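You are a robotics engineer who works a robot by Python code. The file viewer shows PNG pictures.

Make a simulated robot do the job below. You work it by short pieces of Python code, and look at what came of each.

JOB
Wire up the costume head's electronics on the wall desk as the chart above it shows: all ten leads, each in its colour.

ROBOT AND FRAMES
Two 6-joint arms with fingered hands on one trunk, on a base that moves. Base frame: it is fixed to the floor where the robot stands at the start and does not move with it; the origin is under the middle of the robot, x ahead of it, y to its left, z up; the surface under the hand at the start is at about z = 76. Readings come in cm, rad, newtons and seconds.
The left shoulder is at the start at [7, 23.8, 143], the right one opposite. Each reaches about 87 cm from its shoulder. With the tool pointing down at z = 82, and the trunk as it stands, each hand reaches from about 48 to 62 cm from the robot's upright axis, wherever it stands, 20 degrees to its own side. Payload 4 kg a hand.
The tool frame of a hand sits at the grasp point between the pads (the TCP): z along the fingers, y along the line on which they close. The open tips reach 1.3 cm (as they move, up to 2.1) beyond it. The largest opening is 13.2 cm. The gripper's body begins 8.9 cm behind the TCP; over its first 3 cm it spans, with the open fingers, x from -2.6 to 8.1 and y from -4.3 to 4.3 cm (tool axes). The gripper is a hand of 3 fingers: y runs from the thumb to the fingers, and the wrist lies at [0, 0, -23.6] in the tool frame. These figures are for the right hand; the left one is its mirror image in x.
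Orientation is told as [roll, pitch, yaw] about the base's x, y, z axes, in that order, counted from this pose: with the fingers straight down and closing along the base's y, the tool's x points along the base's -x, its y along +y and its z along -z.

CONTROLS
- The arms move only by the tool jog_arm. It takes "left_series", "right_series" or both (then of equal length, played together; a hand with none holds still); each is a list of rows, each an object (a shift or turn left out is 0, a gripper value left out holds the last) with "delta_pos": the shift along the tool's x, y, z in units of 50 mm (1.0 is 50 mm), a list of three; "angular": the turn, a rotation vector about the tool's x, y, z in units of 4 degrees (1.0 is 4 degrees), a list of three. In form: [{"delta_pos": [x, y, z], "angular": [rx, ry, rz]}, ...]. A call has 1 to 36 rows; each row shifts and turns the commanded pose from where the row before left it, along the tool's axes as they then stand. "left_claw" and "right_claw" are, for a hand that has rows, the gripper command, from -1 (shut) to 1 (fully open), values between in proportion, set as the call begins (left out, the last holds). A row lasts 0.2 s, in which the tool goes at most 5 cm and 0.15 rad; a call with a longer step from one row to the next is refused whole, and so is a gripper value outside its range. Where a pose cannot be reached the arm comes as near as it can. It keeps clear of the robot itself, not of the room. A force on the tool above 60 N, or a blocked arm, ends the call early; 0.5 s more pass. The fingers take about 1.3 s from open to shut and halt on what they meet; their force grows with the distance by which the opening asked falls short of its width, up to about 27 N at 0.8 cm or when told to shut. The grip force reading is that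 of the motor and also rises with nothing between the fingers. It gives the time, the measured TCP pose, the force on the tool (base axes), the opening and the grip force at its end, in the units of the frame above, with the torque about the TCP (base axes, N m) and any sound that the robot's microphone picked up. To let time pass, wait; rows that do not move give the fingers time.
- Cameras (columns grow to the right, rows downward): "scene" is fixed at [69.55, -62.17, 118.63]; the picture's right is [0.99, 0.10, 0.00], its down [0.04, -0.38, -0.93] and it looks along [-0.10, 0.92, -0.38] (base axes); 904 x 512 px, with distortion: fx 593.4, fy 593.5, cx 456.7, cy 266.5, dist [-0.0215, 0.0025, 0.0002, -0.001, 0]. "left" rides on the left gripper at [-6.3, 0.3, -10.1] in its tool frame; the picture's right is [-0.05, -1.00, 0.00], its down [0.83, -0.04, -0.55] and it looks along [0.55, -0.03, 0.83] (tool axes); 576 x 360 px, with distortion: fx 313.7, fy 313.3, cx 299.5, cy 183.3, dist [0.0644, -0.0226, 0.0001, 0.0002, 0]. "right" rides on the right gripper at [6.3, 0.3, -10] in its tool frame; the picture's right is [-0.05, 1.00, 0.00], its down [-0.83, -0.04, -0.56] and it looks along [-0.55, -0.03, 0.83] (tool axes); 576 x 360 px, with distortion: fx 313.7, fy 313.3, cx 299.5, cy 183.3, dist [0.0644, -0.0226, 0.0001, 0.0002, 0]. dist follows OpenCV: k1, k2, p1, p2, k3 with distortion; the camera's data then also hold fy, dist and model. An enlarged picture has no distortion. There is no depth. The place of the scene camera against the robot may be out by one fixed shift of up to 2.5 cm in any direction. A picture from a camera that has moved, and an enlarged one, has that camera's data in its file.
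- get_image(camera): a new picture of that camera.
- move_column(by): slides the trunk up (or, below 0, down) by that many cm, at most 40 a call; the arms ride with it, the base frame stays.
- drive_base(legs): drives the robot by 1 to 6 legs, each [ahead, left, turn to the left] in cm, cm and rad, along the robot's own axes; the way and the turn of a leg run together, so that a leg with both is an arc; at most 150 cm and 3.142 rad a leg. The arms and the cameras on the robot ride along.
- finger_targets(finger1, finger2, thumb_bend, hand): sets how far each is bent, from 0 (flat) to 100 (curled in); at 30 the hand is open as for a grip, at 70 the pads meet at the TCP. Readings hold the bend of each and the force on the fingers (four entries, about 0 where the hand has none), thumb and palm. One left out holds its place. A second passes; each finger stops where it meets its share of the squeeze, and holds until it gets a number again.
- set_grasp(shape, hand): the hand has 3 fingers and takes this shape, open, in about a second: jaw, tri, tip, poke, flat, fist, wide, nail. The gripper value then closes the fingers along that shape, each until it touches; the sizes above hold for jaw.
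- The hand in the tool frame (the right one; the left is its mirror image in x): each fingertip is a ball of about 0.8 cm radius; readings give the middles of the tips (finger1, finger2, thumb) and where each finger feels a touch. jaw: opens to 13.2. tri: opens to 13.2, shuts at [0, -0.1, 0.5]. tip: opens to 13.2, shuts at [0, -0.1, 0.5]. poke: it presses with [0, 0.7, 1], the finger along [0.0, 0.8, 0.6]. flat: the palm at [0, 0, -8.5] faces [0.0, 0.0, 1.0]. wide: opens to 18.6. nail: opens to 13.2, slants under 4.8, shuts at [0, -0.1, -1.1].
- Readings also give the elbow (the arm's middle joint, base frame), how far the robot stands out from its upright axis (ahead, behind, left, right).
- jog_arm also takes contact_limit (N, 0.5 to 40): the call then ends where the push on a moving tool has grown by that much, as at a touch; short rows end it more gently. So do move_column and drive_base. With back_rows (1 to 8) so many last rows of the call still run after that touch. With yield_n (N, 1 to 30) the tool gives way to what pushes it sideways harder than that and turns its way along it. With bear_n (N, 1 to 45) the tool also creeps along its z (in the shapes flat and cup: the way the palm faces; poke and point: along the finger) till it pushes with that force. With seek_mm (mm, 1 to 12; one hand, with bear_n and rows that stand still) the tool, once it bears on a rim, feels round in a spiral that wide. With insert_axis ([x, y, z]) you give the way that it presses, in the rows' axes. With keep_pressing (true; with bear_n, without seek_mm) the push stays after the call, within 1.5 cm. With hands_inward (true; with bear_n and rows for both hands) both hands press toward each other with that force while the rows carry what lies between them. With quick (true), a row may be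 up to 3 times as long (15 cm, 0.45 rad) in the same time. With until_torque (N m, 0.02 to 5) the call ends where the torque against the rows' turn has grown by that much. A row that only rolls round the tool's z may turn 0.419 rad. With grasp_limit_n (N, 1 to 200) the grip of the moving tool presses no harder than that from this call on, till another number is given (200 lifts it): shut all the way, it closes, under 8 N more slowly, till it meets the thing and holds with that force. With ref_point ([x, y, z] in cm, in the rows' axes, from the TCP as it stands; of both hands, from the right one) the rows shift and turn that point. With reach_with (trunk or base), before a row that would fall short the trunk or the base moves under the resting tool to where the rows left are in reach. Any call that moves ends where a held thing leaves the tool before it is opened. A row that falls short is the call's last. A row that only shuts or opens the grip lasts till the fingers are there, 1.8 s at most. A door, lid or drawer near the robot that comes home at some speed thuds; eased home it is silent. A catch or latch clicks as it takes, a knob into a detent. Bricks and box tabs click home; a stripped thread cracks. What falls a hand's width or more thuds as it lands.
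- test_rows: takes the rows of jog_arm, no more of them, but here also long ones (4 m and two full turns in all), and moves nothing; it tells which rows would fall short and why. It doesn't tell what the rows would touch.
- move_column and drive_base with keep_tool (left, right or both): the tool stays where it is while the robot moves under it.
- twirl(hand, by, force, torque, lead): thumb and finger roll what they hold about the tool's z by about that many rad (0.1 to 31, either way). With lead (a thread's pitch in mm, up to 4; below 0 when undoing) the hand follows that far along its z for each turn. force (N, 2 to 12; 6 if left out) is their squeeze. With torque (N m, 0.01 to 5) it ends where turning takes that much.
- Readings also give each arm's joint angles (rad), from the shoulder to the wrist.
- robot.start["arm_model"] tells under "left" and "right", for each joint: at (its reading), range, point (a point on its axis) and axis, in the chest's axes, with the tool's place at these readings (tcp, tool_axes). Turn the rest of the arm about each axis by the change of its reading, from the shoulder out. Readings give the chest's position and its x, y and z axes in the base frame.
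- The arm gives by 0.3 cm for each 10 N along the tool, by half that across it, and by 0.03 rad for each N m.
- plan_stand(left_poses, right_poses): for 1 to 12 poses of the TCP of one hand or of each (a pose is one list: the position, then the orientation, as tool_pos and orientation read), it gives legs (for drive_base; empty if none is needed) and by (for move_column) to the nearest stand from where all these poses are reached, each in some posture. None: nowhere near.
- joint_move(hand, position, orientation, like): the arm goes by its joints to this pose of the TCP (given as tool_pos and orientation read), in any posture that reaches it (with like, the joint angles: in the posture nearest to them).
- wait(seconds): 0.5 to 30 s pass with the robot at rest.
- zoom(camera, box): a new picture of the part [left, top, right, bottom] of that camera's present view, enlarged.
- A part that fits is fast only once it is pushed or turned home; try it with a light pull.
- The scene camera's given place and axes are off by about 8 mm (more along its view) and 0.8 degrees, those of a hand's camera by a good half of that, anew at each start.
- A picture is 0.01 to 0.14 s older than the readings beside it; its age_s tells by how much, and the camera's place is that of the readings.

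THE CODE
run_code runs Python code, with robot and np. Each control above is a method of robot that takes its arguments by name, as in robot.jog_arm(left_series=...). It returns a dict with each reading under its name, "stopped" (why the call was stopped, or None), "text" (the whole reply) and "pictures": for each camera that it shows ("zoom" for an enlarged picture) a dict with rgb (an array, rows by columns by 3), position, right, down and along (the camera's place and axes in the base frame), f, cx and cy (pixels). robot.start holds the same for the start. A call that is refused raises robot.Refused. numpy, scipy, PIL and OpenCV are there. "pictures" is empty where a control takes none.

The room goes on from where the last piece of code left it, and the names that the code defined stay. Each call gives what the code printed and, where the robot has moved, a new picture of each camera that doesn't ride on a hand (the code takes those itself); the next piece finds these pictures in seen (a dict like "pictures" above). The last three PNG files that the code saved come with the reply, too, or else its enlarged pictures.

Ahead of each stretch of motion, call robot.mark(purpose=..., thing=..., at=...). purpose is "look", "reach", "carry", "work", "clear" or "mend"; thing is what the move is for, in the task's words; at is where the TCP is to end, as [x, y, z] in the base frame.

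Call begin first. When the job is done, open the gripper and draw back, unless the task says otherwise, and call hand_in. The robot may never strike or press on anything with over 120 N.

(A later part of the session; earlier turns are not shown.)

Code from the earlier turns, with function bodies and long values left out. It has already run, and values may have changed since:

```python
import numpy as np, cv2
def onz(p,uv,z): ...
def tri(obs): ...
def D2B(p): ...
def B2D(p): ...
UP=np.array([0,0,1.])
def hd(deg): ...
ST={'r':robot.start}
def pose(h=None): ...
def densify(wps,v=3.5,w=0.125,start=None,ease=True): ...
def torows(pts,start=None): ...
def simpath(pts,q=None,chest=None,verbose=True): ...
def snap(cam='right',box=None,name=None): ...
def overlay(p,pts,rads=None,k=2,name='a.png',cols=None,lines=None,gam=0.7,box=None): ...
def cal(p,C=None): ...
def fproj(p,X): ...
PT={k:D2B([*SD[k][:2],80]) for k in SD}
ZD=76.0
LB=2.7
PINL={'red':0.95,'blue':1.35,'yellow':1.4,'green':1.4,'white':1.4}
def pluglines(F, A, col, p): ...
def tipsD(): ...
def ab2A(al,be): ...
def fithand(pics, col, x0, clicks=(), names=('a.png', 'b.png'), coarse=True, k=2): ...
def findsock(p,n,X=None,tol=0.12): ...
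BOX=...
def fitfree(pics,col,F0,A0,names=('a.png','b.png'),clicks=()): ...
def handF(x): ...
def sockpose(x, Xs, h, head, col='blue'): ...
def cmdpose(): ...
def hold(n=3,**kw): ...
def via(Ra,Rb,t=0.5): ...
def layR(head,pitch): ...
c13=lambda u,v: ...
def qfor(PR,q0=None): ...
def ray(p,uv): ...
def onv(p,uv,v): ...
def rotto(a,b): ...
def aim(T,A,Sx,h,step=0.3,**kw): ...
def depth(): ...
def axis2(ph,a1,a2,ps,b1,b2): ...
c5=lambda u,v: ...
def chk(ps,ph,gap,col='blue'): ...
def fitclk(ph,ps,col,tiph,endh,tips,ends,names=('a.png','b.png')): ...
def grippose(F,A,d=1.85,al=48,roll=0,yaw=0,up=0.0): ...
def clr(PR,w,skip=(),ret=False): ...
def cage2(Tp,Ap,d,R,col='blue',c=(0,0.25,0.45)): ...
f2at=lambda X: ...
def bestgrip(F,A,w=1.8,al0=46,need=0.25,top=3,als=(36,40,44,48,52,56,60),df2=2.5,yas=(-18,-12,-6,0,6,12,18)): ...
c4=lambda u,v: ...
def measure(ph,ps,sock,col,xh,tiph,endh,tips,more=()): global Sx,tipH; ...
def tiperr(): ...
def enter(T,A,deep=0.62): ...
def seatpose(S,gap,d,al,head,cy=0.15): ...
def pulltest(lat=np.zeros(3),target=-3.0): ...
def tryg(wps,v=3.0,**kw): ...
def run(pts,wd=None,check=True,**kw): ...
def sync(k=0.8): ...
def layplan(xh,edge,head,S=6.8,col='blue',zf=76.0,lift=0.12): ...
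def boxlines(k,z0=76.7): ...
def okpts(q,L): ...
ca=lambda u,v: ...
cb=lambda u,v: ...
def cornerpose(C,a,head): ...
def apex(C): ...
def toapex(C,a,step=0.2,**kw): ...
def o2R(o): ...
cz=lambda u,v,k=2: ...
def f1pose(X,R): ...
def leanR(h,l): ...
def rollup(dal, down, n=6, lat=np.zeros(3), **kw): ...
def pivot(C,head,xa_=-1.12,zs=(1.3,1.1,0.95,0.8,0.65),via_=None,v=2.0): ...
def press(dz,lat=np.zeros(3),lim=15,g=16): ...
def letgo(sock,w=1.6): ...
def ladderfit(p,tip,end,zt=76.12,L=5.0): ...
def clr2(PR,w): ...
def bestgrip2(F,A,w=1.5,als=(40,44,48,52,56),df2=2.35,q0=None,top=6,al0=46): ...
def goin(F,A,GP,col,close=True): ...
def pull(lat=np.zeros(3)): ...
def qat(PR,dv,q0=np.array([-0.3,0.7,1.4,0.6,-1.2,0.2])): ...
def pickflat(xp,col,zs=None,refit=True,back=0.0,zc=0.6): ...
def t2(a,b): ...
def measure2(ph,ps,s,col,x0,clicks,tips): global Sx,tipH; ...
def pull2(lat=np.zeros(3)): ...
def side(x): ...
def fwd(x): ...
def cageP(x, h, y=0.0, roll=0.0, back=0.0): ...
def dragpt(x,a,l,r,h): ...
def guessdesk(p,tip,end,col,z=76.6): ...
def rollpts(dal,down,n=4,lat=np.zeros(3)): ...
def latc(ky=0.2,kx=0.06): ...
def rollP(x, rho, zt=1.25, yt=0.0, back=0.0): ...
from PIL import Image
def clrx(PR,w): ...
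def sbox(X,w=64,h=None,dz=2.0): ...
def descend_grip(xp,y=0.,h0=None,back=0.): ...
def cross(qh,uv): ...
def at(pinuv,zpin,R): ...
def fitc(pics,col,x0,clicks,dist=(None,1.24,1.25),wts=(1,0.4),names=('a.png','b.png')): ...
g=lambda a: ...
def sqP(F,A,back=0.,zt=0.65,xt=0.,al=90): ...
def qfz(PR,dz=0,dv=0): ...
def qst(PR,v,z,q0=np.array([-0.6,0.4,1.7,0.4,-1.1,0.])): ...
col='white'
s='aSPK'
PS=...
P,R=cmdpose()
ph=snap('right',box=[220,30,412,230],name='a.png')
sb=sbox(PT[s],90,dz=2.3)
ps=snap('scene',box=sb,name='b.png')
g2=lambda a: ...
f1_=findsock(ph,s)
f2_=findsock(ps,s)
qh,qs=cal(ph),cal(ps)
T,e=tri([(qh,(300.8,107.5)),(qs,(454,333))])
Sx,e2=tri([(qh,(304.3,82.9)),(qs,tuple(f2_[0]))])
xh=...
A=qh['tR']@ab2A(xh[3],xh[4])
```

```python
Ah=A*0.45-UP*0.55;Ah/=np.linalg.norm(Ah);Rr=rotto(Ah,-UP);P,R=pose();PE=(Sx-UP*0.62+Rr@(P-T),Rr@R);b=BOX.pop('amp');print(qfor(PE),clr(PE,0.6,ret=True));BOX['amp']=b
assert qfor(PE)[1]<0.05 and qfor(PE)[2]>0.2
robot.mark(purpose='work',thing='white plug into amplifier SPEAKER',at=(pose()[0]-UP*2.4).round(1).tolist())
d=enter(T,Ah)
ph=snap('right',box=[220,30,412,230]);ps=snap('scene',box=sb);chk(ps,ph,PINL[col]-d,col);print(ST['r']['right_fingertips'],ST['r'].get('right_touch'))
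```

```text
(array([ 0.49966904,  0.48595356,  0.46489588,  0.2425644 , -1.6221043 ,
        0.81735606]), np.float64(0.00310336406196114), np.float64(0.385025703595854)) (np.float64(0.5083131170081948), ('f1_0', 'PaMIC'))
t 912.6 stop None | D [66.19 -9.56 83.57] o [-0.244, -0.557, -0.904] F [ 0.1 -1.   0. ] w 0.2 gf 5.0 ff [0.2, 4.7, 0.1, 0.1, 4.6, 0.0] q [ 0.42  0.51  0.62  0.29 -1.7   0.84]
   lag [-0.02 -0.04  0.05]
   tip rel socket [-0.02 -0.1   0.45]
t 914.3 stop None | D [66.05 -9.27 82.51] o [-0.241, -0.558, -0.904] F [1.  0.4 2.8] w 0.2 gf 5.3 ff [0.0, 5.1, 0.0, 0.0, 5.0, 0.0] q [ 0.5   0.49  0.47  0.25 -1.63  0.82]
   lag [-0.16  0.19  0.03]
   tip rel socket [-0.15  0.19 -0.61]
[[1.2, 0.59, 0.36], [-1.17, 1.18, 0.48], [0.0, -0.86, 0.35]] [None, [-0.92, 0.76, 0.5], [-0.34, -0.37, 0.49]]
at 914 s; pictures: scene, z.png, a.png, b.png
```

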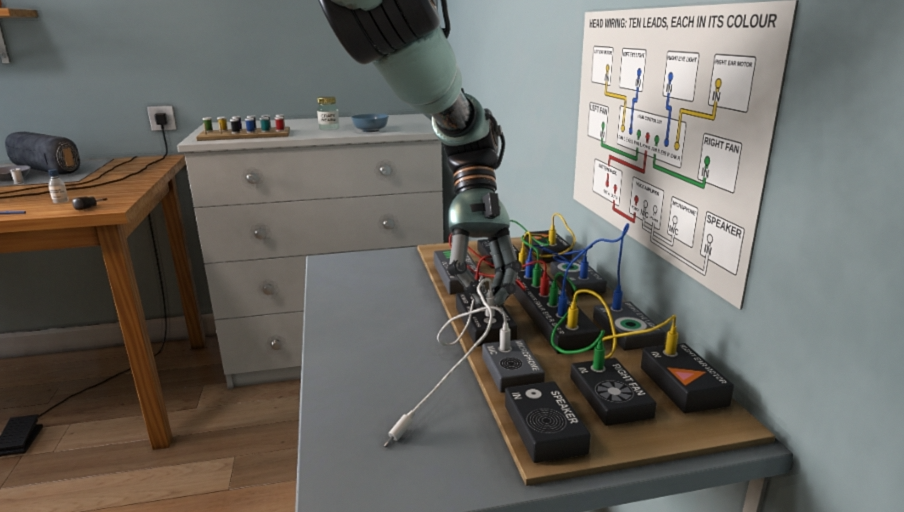

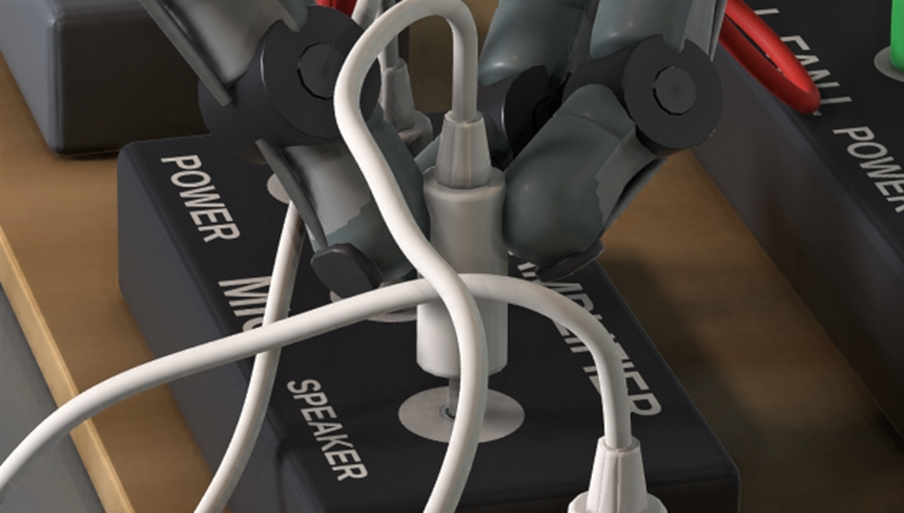

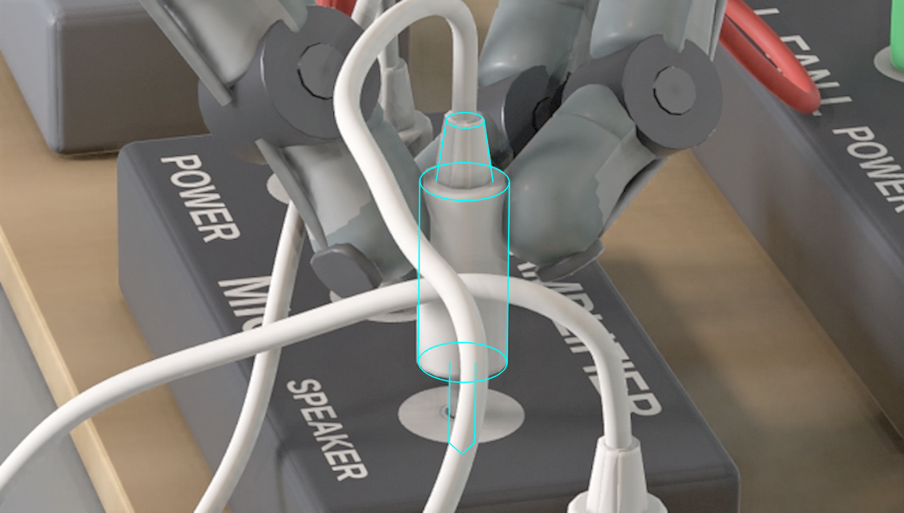

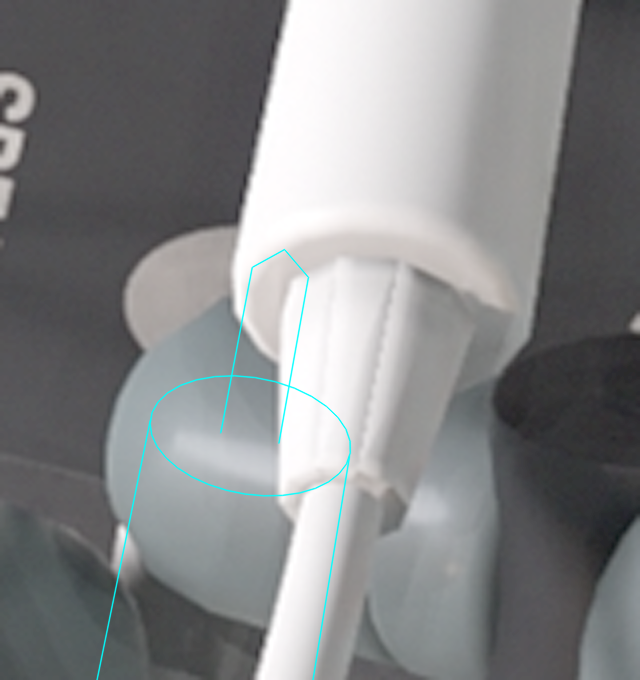

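```python
pts=rollpts(13,0.3,n=4,lat=latc(0.03,0)+hd(90)*0.05)
run(pts,wd=0,grasp_limit_n=8)
print(ST['r']['right_fingertips'],ST['r'].get('right_touch'),tipsD()[:,2]-Sx[2])
ph=snap('right',box=[220,30,412,230]);ps=snap('scene',box=sb);chk(ps,ph,0.65,col)
```

```text
t 915.6 stop None | D [66.18 -9.38 82.56] o [-0.141, -0.356, -0.945] F [ 0.3 -2.   4.4] w 0.22 gf 8.1 ff [0.0, 8.1, 0.0, 0.0, 7.5, 0.0] q [ 0.16  0.58  0.99  0.51 -1.61  0.95]
   lag [0.   0.08 0.21]
[[1.19, 0.28, 0.28], [-1.18, 1.21, 0.61], [0.05, -0.8, 0.42]] [None, [-0.89, 0.78, 0.56], [-0.26, -0.29, 0.46]] [2.39658726 2.79658726 2.80658726]
at 916 s; pictures: scene, z.png, a.png, b.png
```

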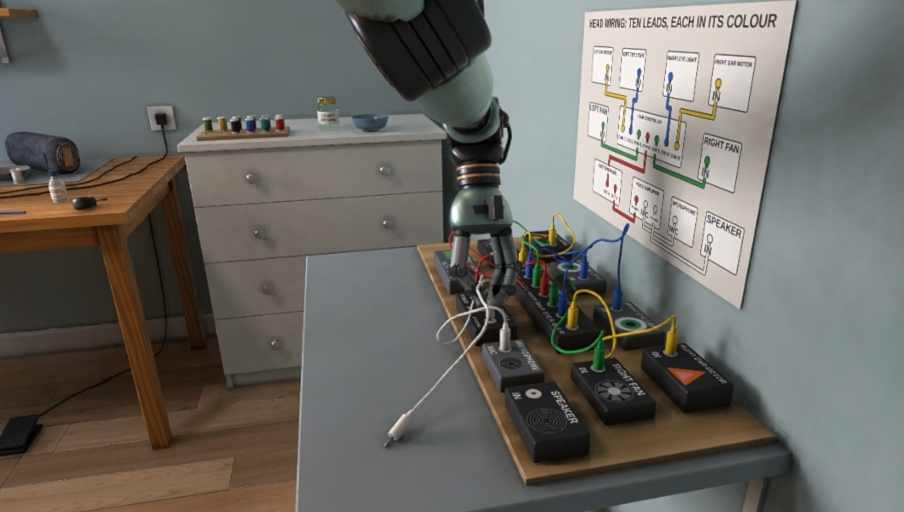

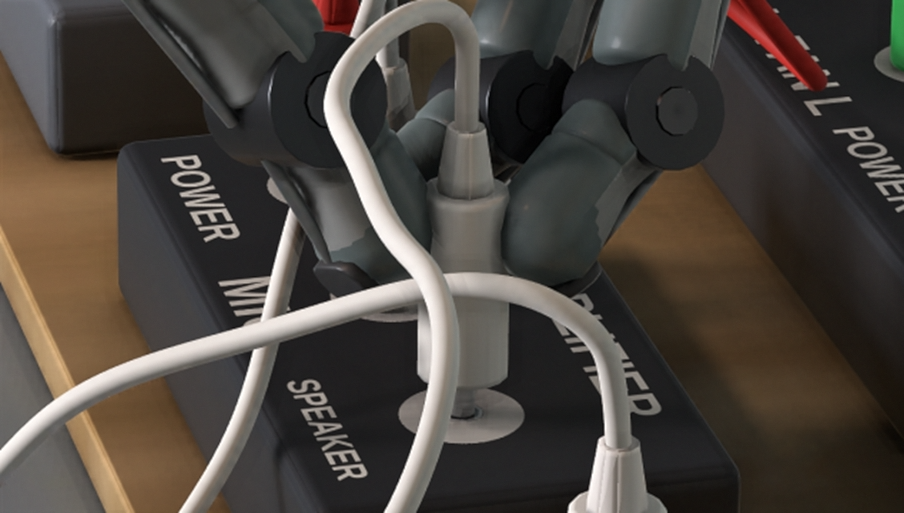

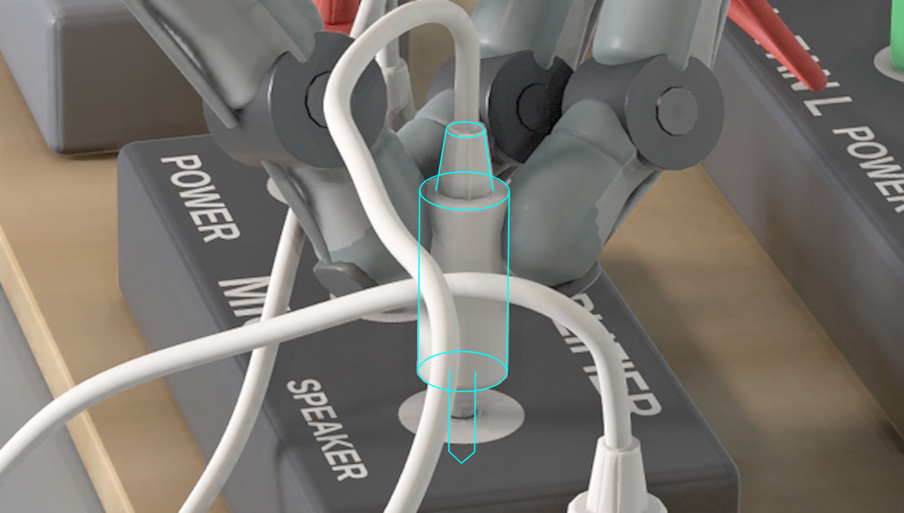

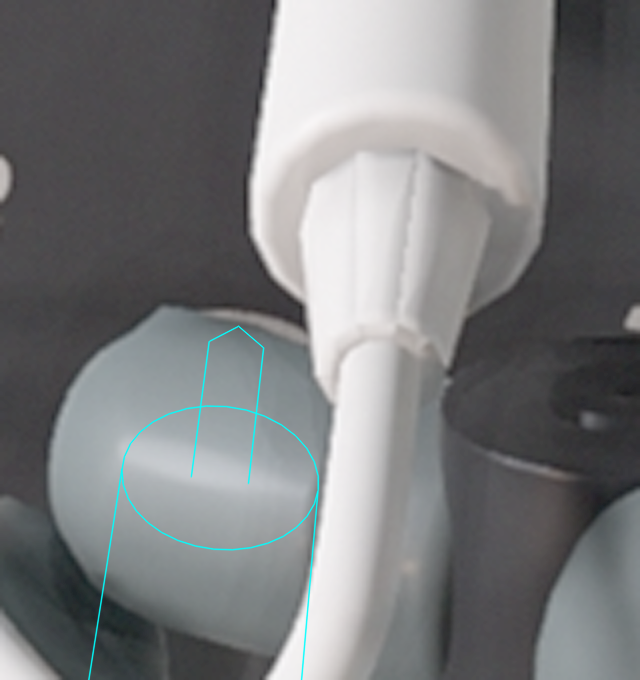

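```python
r=press(1.3,lat=latc(0.14,0),lim=16)
ph=snap('right',box=[220,30,412,230]);ps=snap('scene',box=sb);chk(ps,ph,0,col)
```

```text
t 918.5 stop None | D [66.14 -9.4  81.75] o [-0.136, -0.353, -0.945] F [-0.7 -1.8 17. ] w 0.12 gf 16.3 ff [0.1, 15.3, 0.0, 0.0, 17.7, 0.1] q [ 0.18  0.57  0.94  0.49 -1.58  0.93]
   lag [0.1 0.1 0.7]
[[1.19, 0.13, 0.27], [-1.18, 1.21, 0.61], [0.01, -0.74, 0.3]] [None, [-0.95, 0.83, 0.53], [-0.18, -0.16, 0.33]] [1.61658726 1.98658726 2.10658726]
at 919 s; pictures: scene, z.png, a.png, b.png
```

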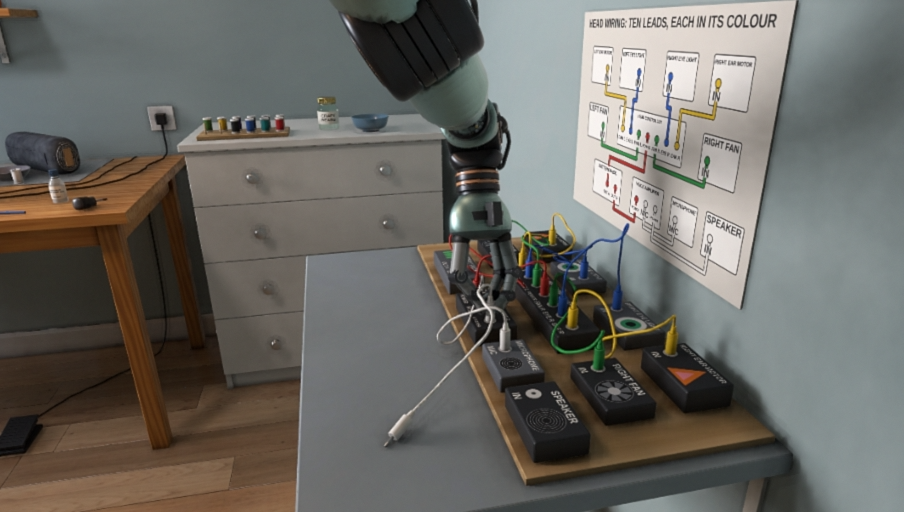

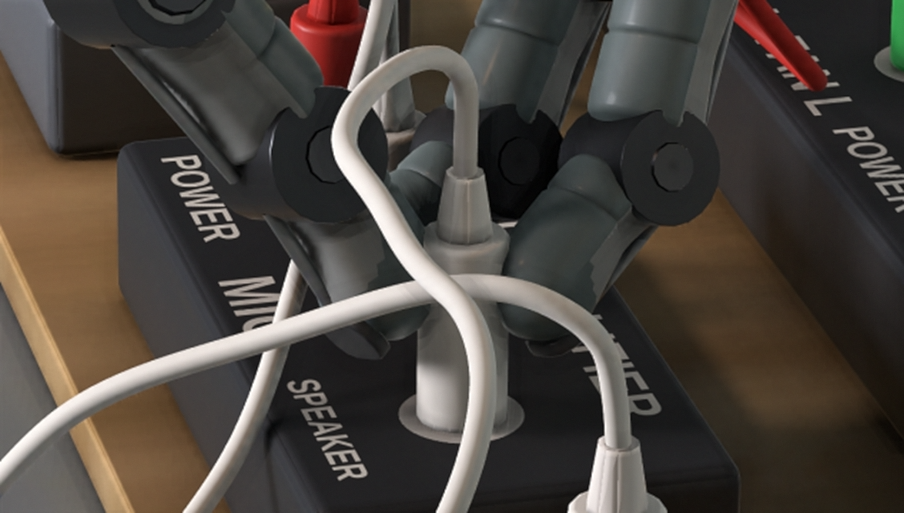

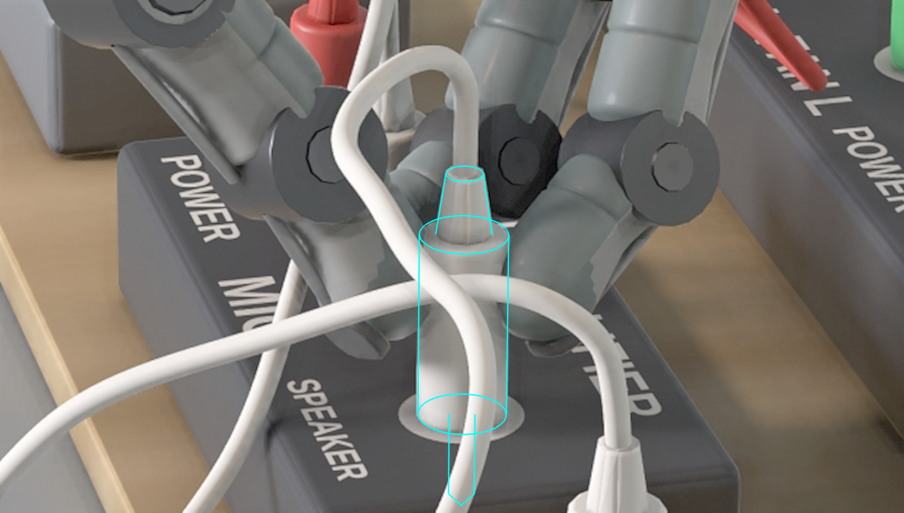

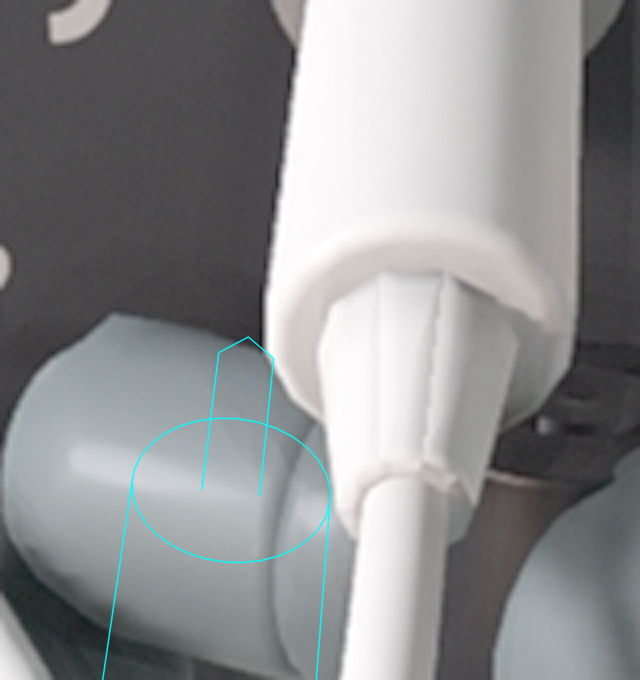

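```python
robot.mark(purpose='work',thing='white plug in amplifier SPEAKER: light pull test',at=pose()[0].round(1).tolist())
fz=pull2(-latc(0.08,0));print(fz,ST['r']['right_fingertips'],ST['r'].get('right_touch'))
ps=snap('scene',box=sb);q=cal(ps);overlay(q,[],lines=pluglines(Sx,-UP,col,q),name='a.png',k=1.0,gam=0.55)
pg=snap('scene',box=[350,380,480,460],name='b.png')
```

```text
t 919.8 stop None | D [66.07 -9.36 82.1 ] o [-0.142, -0.347, -0.946] F [-0.2 -1.1 -3.9] w 0.01 gf 9.5 ff [0.1, 7.8, 0.1, 0.1, 8.1, 0.0] q [ 0.15  0.58  0.99  0.52 -1.6   0.95]
   lag [-0.05  0.12 -0.01]
-3.9 [[1.16, 0.25, 0.29], [-1.17, 1.27, 0.65], [0.06, -0.81, 0.42]] [None, [-0.93, 0.93, 0.64], [-0.2, -0.17, 0.4]]
at 920 s; pictures: scene, z.png, a.png, b.png
```

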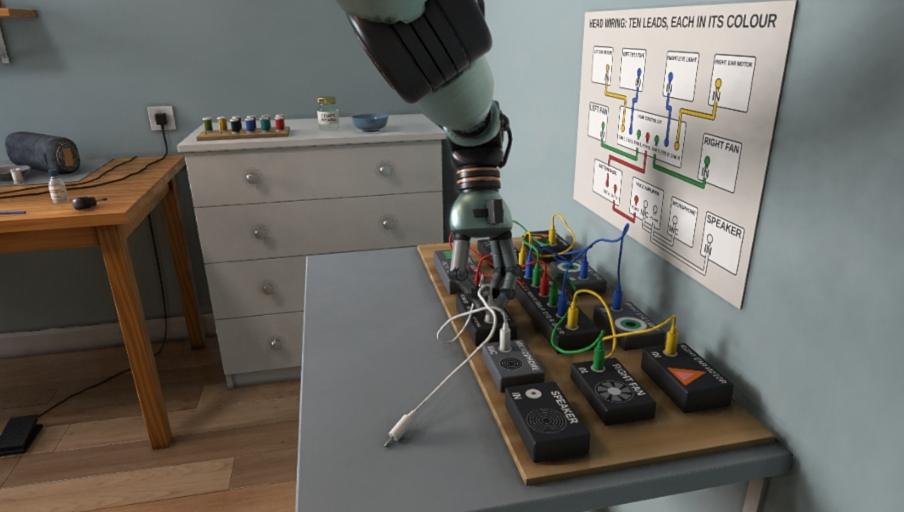

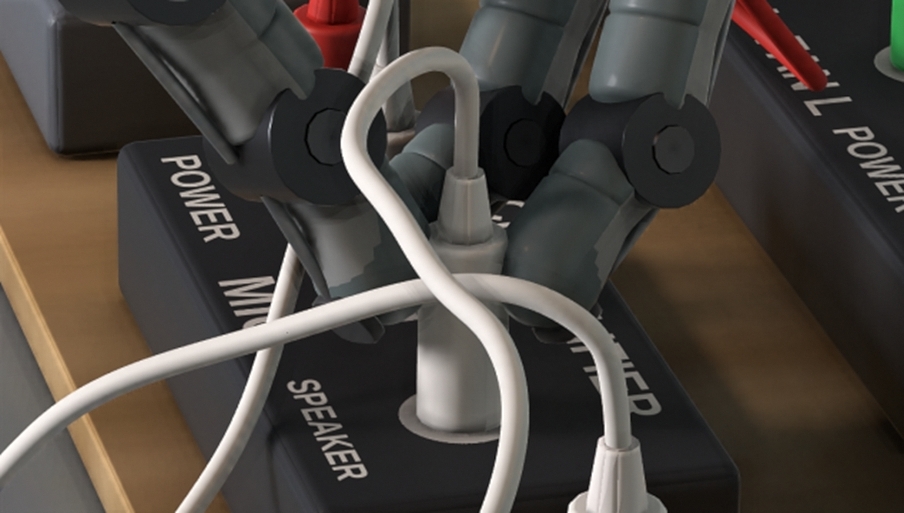

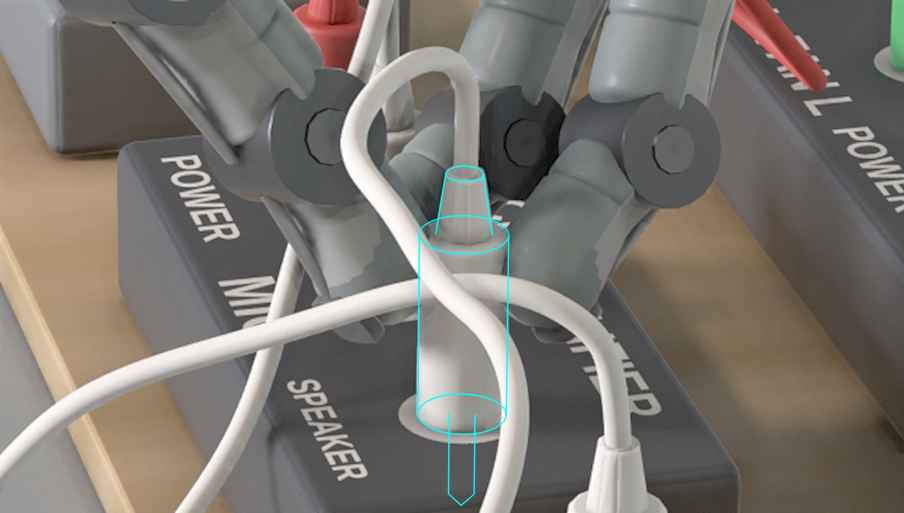

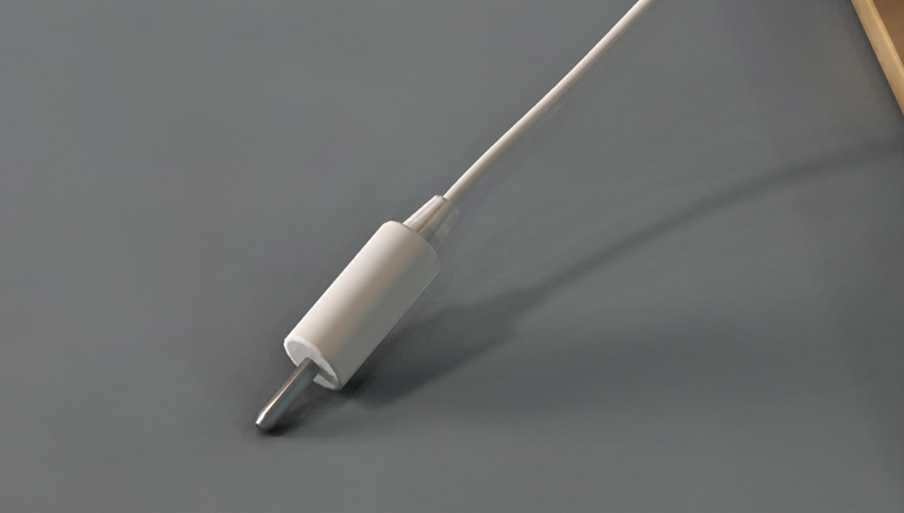

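```python
q=cal(pg);Tp=onz(q,(263,424),ZD+0.17)[0];print(B2D(Tp))
best=None
for z in np.arange(76.8,79,0.05):
    E=onz(q,(449,203),z)[0];d=Tp-E;L=np.linalg.norm(d)
    if abs(z*4-round(z*4))<0.01: print(round(z,2),B2D(E).round(2),L.round(2),np.degrees(np.arctan2(B2D(d)[1],B2D(d)[0])).round(0),np.degrees(np.arcsin(-d[2]/L)).round(0))
    if best is None or abs(L-5)<best[0]: best=(abs(L-5),E,d/L)
Ag=best[2];Fg=Tp-Ag*1.4;print(B2D(Fg),B2D(Ag))
overlay(q,[],lines=pluglines(Fg,Ag,col,q),name='a.png',k=1.0)
PH=sqP(Fg,Ag,2.0,0.65,0,86);P,R=cmdpose();P=P-UP*0.15
wps=[(P+UP*2.5-R[:,2]*0.6,R),(P+UP*5.8-R[:,2]*0.8,via(R,PH[1],0.05)),(D2B([60,-15.5,89.3]),via(R,PH[1],0.4)),(D2B([53.5,-24,84.5]),via(R,PH[1],0.9)),(PH[0]-PH[1][:,2]*1.5,PH[1]),PH]
pts=densify(wps,3.0,0.125,start=(P,R));q_,e,mm,dq=simpath(pts);print(qfor(PH,np.array([-0.9,0.5,1.9,0.3,-0.9,-0.6])))
print([(round(c[0],1),c[1]) for c in [clr(p_,1.8,ret=True) for p_ in pts[:5]]])
print(robot.test_rows(right_series=torows(pts,cmdpose()))['text'][:200])
```

```text
[ 49.86911379 -28.8715576   76.17      ]
77.0 [ 53.63 -24.8   77.  ] 5.6 -133.0 9.0
77.25 [ 53.58 -25.15  77.25] 5.37 -135.0 12.0
77.5 [ 53.54 -25.49  77.5 ] 5.16 -137.0 15.0
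77.75 [ 53.49 -25.84  77.75] 4.98 -140.0 19.0
78.0 [ 53.44 -26.19  78.  ] 4.83 -143.0 22.0
78.25 [ 53.4  -26.53  78.25] 4.72 -146.0 26.0
78.5 [ 53.35 -26.88  78.5 ] 4.64 -150.0 30.0
78.75 [ 53.31 -27.22  78.75] 4.6 -154.0 34.0
79.0 [ 53.26 -27.57  79.  ] 4.61 -159.0 38.0
[ 50.88283425 -28.00567226  76.59733292] [-0.72408604 -0.61848952 -0.3052378 ]
sim n 20 err 0.00 marg [0.21 0.8  0.45 2.25 0.25 2.01] maxdq 0.15 min|q5| 0.87 qend [-0.91  0.4   1.91  0.02 -0.87 -0.42]
(array([-0.90788345,  0.39916818,  1.91204345,  0.0246908 , -0.87010248,
       -0.41833107]), np.float64(1.9149962604480293e-05), np.float64(0.24403654839687117))
[(np.float64(0.5), ('f1_0', 'PaMIC')), (np.float64(1.7), ('f1_0', 'PaMIC')), (np.float64(3.2), ('f1_0', 'PaMIC')), (np.float64(3.6), ('f1_0', 'PaMIC')), (np.float64(4.3), ('f1_0', 'PaMIC'))]
every row is in reach
right fingertips at the last pose, as now bent (base frame): [[56.7, -11.1, 79.1], [57.0, -8.5, 79.3], [58.1, -10.6, 79.3]]
at 920 s; pictures: scene, a.png
```

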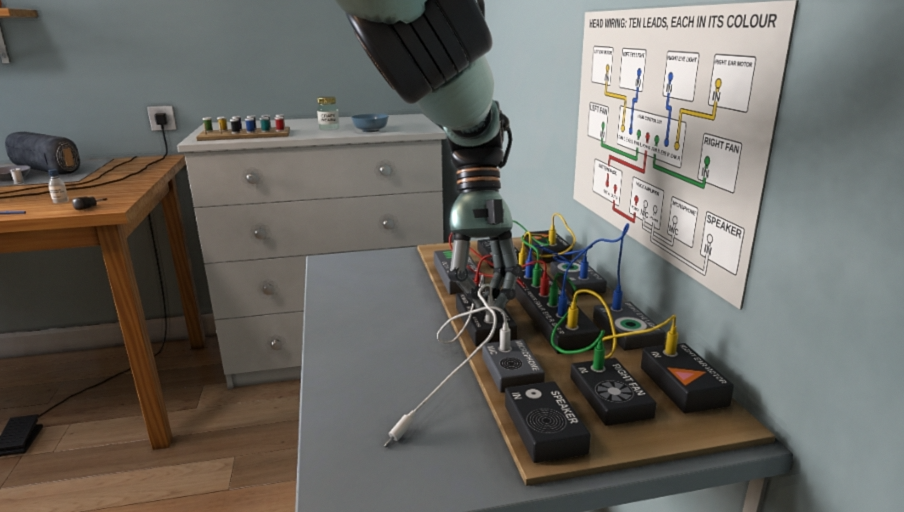

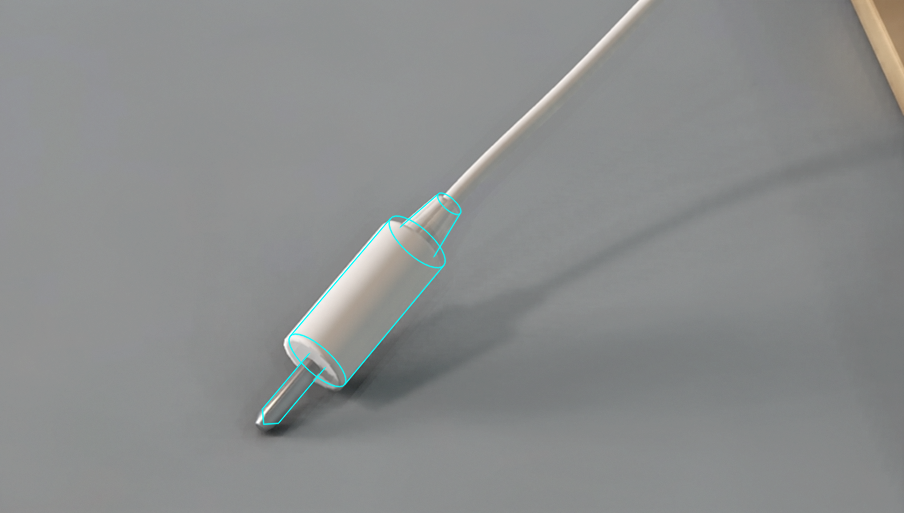

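```python
letgo('aSPK',w=1.6)
robot.mark(purpose='reach',thing='last white lead second plug',at=sqP(Fg,Ag,0,0.68,0,87)[0].round(1).tolist())
tryg(wps,v=3.0)
ph=snap('right');ps=snap('scene',box=[340,370,470,460])
Fg2,Ag2=fitfree([ph,ps],col,Fg,Ag)
pc=snap('scene',box=[410,240,590,390],name='c.png')
```

```text
t 920.9 stop None | D [66.28 -9.4  82.02] o [-0.142, -0.347, -0.944] F [-0.5  0.2 -0.3] w 1.9 gf 0.0 ff [0.1, 0.1, 0.0, 0.0, 0.1, 0.0] q [ 0.16  0.58  0.98  0.51 -1.59  0.94]
   lag [0.16 0.08 0.06]
sim n 20 err 0.00 marg [0.22 0.81 0.45 2.25 0.25 2.01] maxdq 0.15 min|q5| 0.87 qend [-0.91  0.4   1.91  0.03 -0.87 -0.42]
min clr (np.float64(3.0073891962846915), ('f1nail', 'desk'))
t 926.0 stop None | D [ 51.21 -27.64  79.53] o [-0.004, -0.242, 1.018] F [-1.5  0.2  0. ] w 1.8 gf 0.0 ff [0.1, 0.0, 0.0, 0.0, 0.0, 0.1] q [-0.91  0.4   1.91  0.02 -0.87 -0.41]
   lag [-0.16 -0.08 -0.05]
in hand [ 0.05 -0.18  2.43 85.6   2.48] score [np.float64(0.35), np.float64(0.25)] click 0.0
   tip s 1.01 dist 2.70 [ 0.08  1.75 -2.05]
   tip s -1.18 dist 2.59 [ 0.06  1.81 -1.84]
   tip s -0.24 dist 2.53 [ 0.22 -1.54 -2.  ]
front [ 50.77 -28.24  76.69] heading -142.3 down 18.3
at 926 s; pictures: scene, a.png, b.png, c.png
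```

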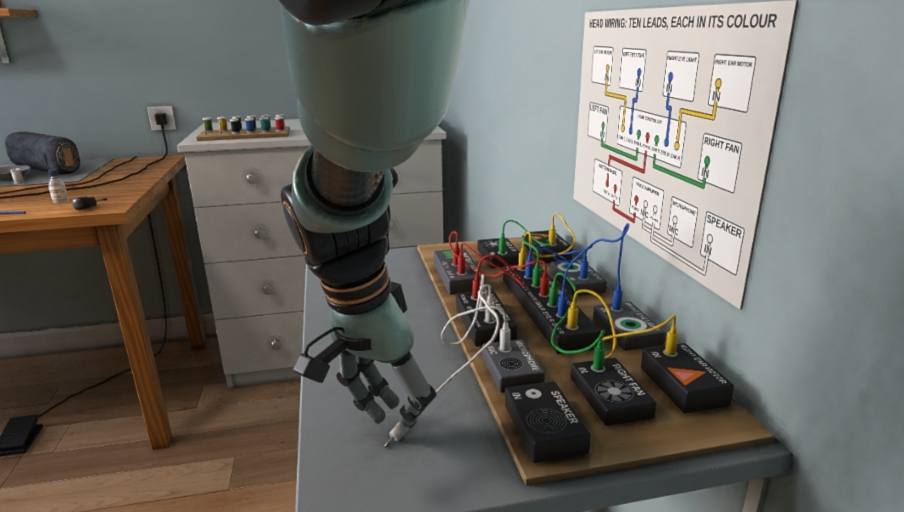

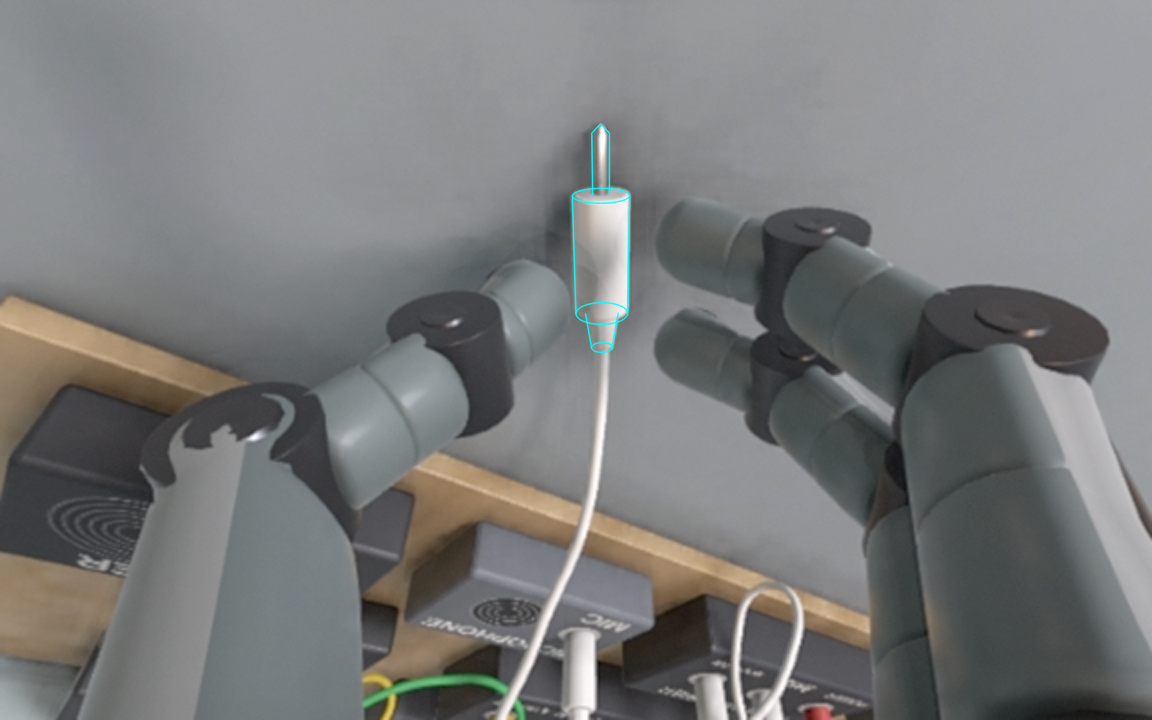

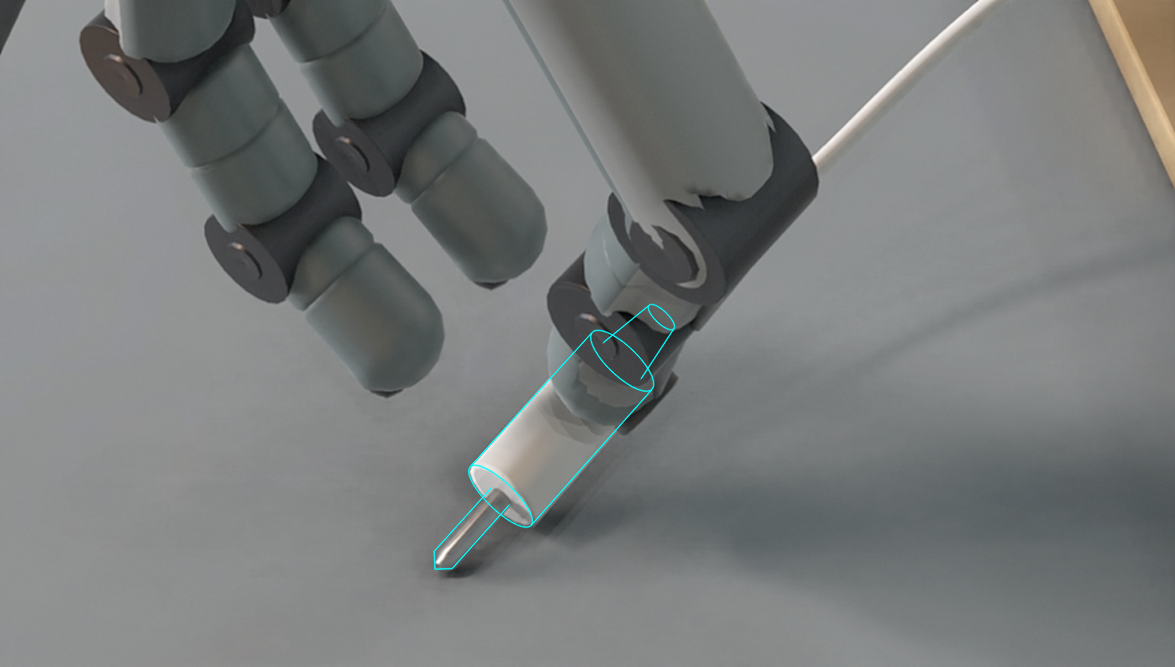

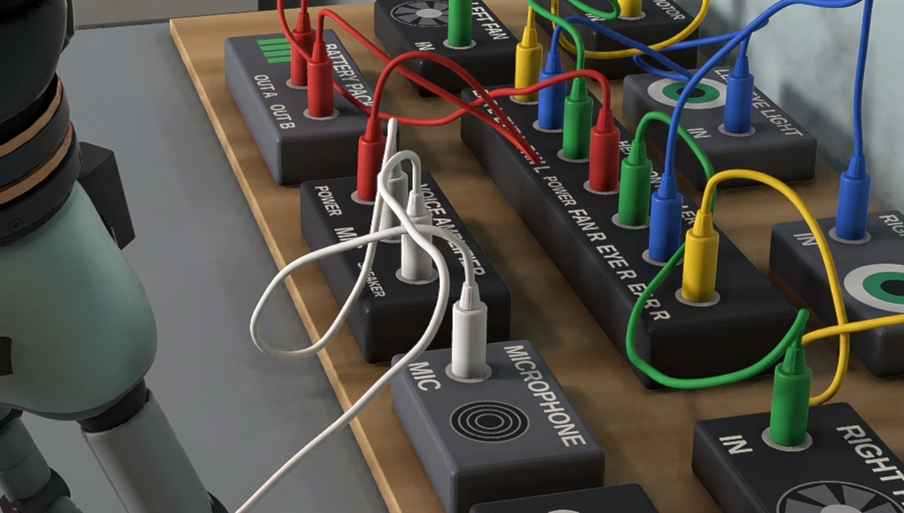

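```python
Fg,Ag=Fg2,Ag2
run([sqP(Fg,Ag,b,0.68,-0.05,87) for b in (1.35,0.9,0.5,0.22,0)],contact_limit=4)
P,R=pose();c=R.T@(Fg-Ag*LB/2-P);print('plug in tool',c.round(2))
if c[2]<0.95 and abs(c[1])<0.3 and abs(c[0])<0.3:
    hold(1,right_claw=-1,grasp_limit_n=5)
    print(ST['r']['right_fingertips'],ST['r'].get('right_touch'))
ph=snap('right',box=[220,30,412,230],name='a.png')
```

```text
t 927.5 stop None | D [ 51.6  -27.64  77.83] o [0.001, -0.265, 0.977] F [-0.2  0.2  0.3] w 1.8 gf 0.1 ff [0.0, 0.1, 0.0, 0.0, 0.0, 0.0] q [-0.87  0.36  1.84 -0.02 -0.82 -0.39]
   lag [ 0.   -0.07  0.07]
plug in tool [-0.07  0.02  0.76]
t 928.6 stop None | D [ 51.53 -27.56  77.89] o [0.001, -0.265, 0.977] F [-0.5 -0.3  0.7] w 0.37 gf 5.1 ff [0.5, 1.2, 0.1, 0.0, 1.0, 0.0] q [-0.87  0.36  1.84 -0.02 -0.83 -0.38]
[[1.13, 0.95, 0.56], [-1.2, 0.77, 0.57], [-0.01, -1.23, 0.4]] [[1.15, 0.41, 0.84], [-1.11, 0.33, 1.1], [0.14, -0.58, 0.81]]
at 929 s; pictures: scene, a.png
```

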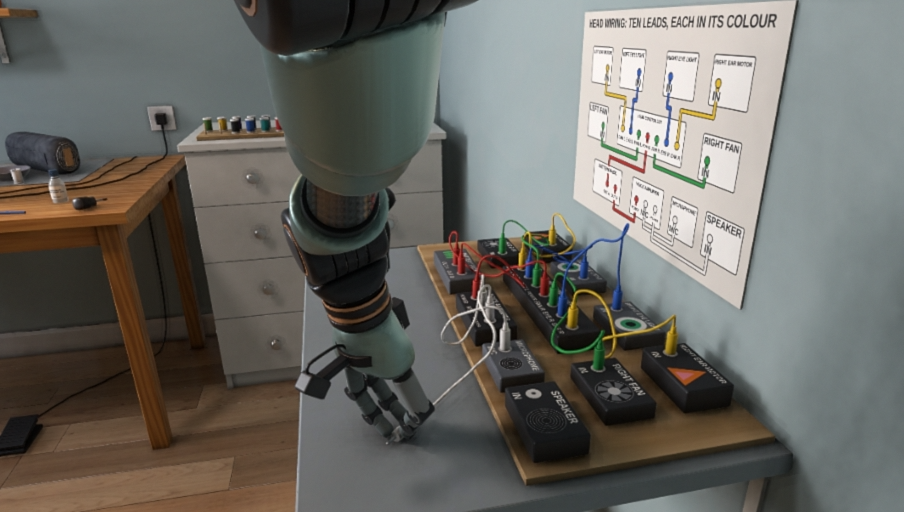

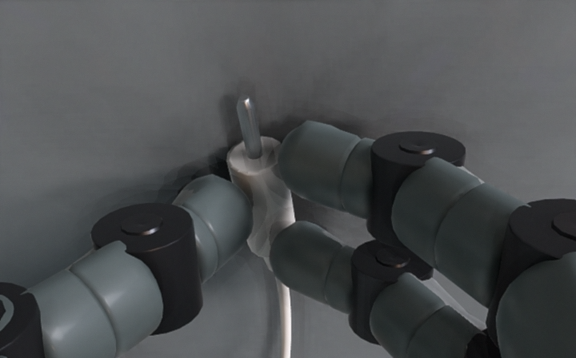

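```python
ps=snap('scene',box=[365,400,445,460],name='b.png');ph=snap('right',box=[270,70,370,220])
xh=fithand([ph,ps],col,np.array([-0.1,-0.1,1.2,100,-8.]))
P,R=pose();F,A=handF(xh);Fb=P+R@F;Ab=R@A;print(B2D(Fb),B2D(Ab),B2D(Fb-Ab*LB))
```

```text
in hand [ -0.1    0.01   1.22 105.85  -6.79] score [np.float64(0.13), np.float64(0.05)] click 0.0
   tip s 1.24 dist 1.14 [ 0.04  1.09 -0.32]
   tip s -0.97 dist 1.13 [-0.18  0.65 -0.91]
   tip s 0.45 dist 1.42 [-0.34 -1.18 -0.7 ]
[ 50.89820658 -28.25284221  76.75432825] [-0.70969863 -0.70441239  0.01144713] [ 52.81439289 -26.35092876  76.723421  ]
at 929 s; pictures: z.png, a.png, b.png
```

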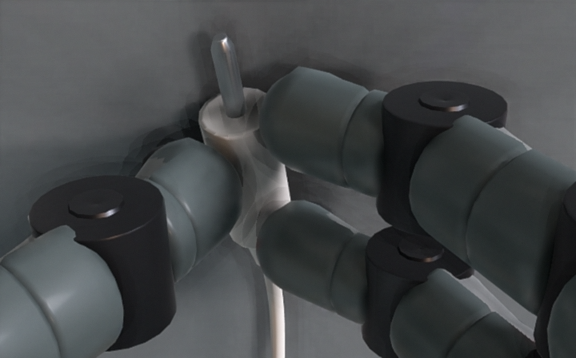

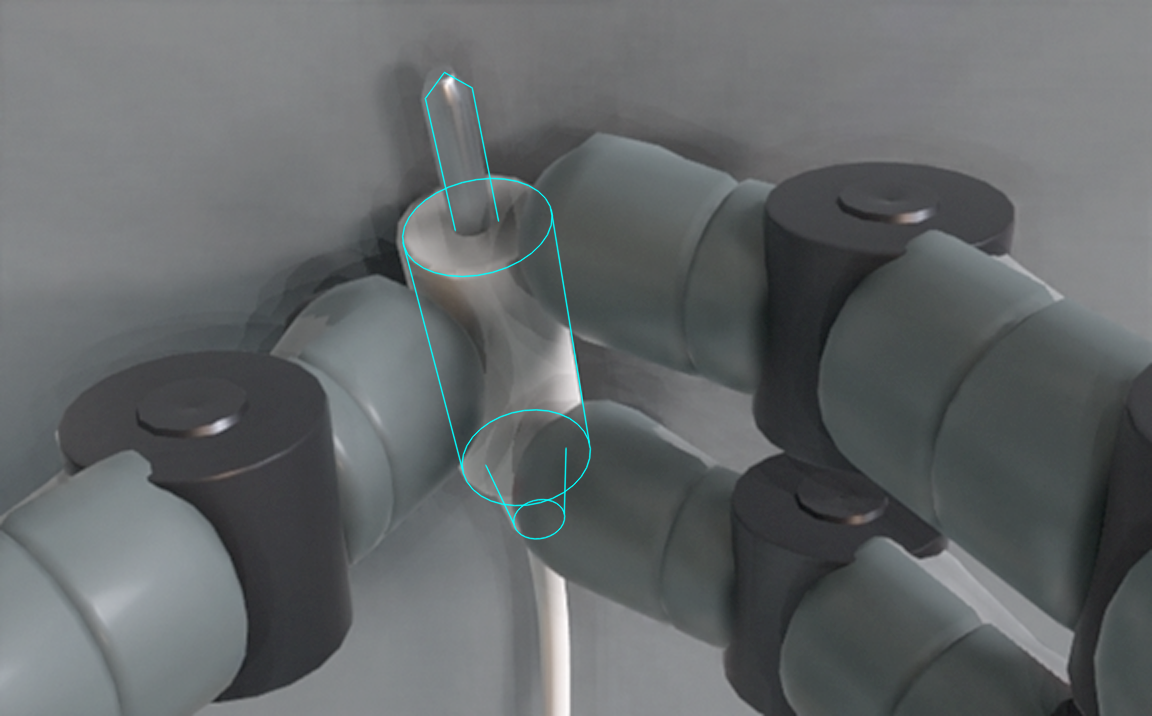

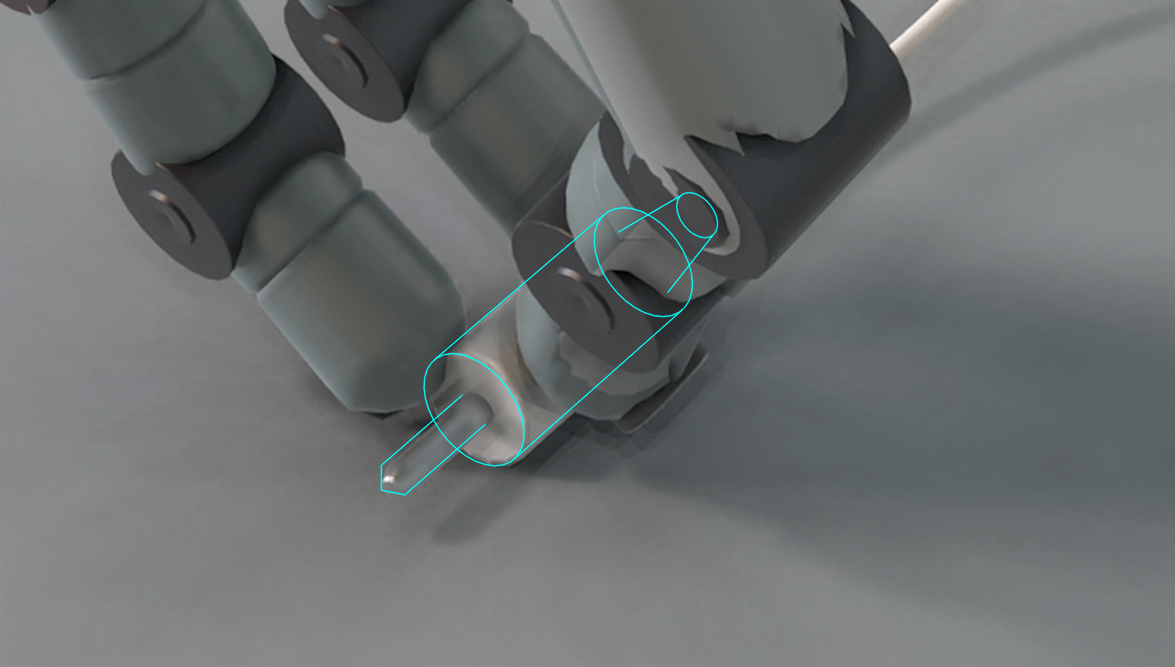

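```python
robot.mark(purpose='mend',thing='last white plug: grip anew',at=pose()[0].round(1).tolist())
P,R=cmdpose()
run([(P+UP*0.05,R),(P+UP*0.1,R),(P+UP*0.15,R)],wd=1.7)
ps=snap('scene',box=[365,400,445,460]);ph=snap('right')
Fg2,Ag2=fitfree([ph,ps],col,Fb,Ab)
```

```text
t 930.3 stop None | D [ 51.58 -27.51  78.09] o [0.001, -0.265, 0.977] F [-1.   0.3  0. ] w 1.59 gf 0.0 ff [0.1, 0.1, 0.0, 0.1, 0.0, 0.0] q [-0.87  0.36  1.84 -0.02 -0.83 -0.38]
   lag [-0.01  0.1   0.14]
in hand [ -0.06  -0.28   1.34 103.93  -6.25] score [np.float64(0.22), np.float64(0.21)] click 0.0
   tip s 1.26 dist 2.16 [ 0.12  2.1  -0.48]
   tip s -1.14 dist 2.17 [-0.08  1.82 -1.17]
   tip s 0.47 dist 1.74 [-0.37 -1.5  -0.8 ]
front [ 51.14 -28.42  76.7 ] heading -135.8 down 1.3
at 931 s; pictures: scene, z.png, a.png, b.png
```

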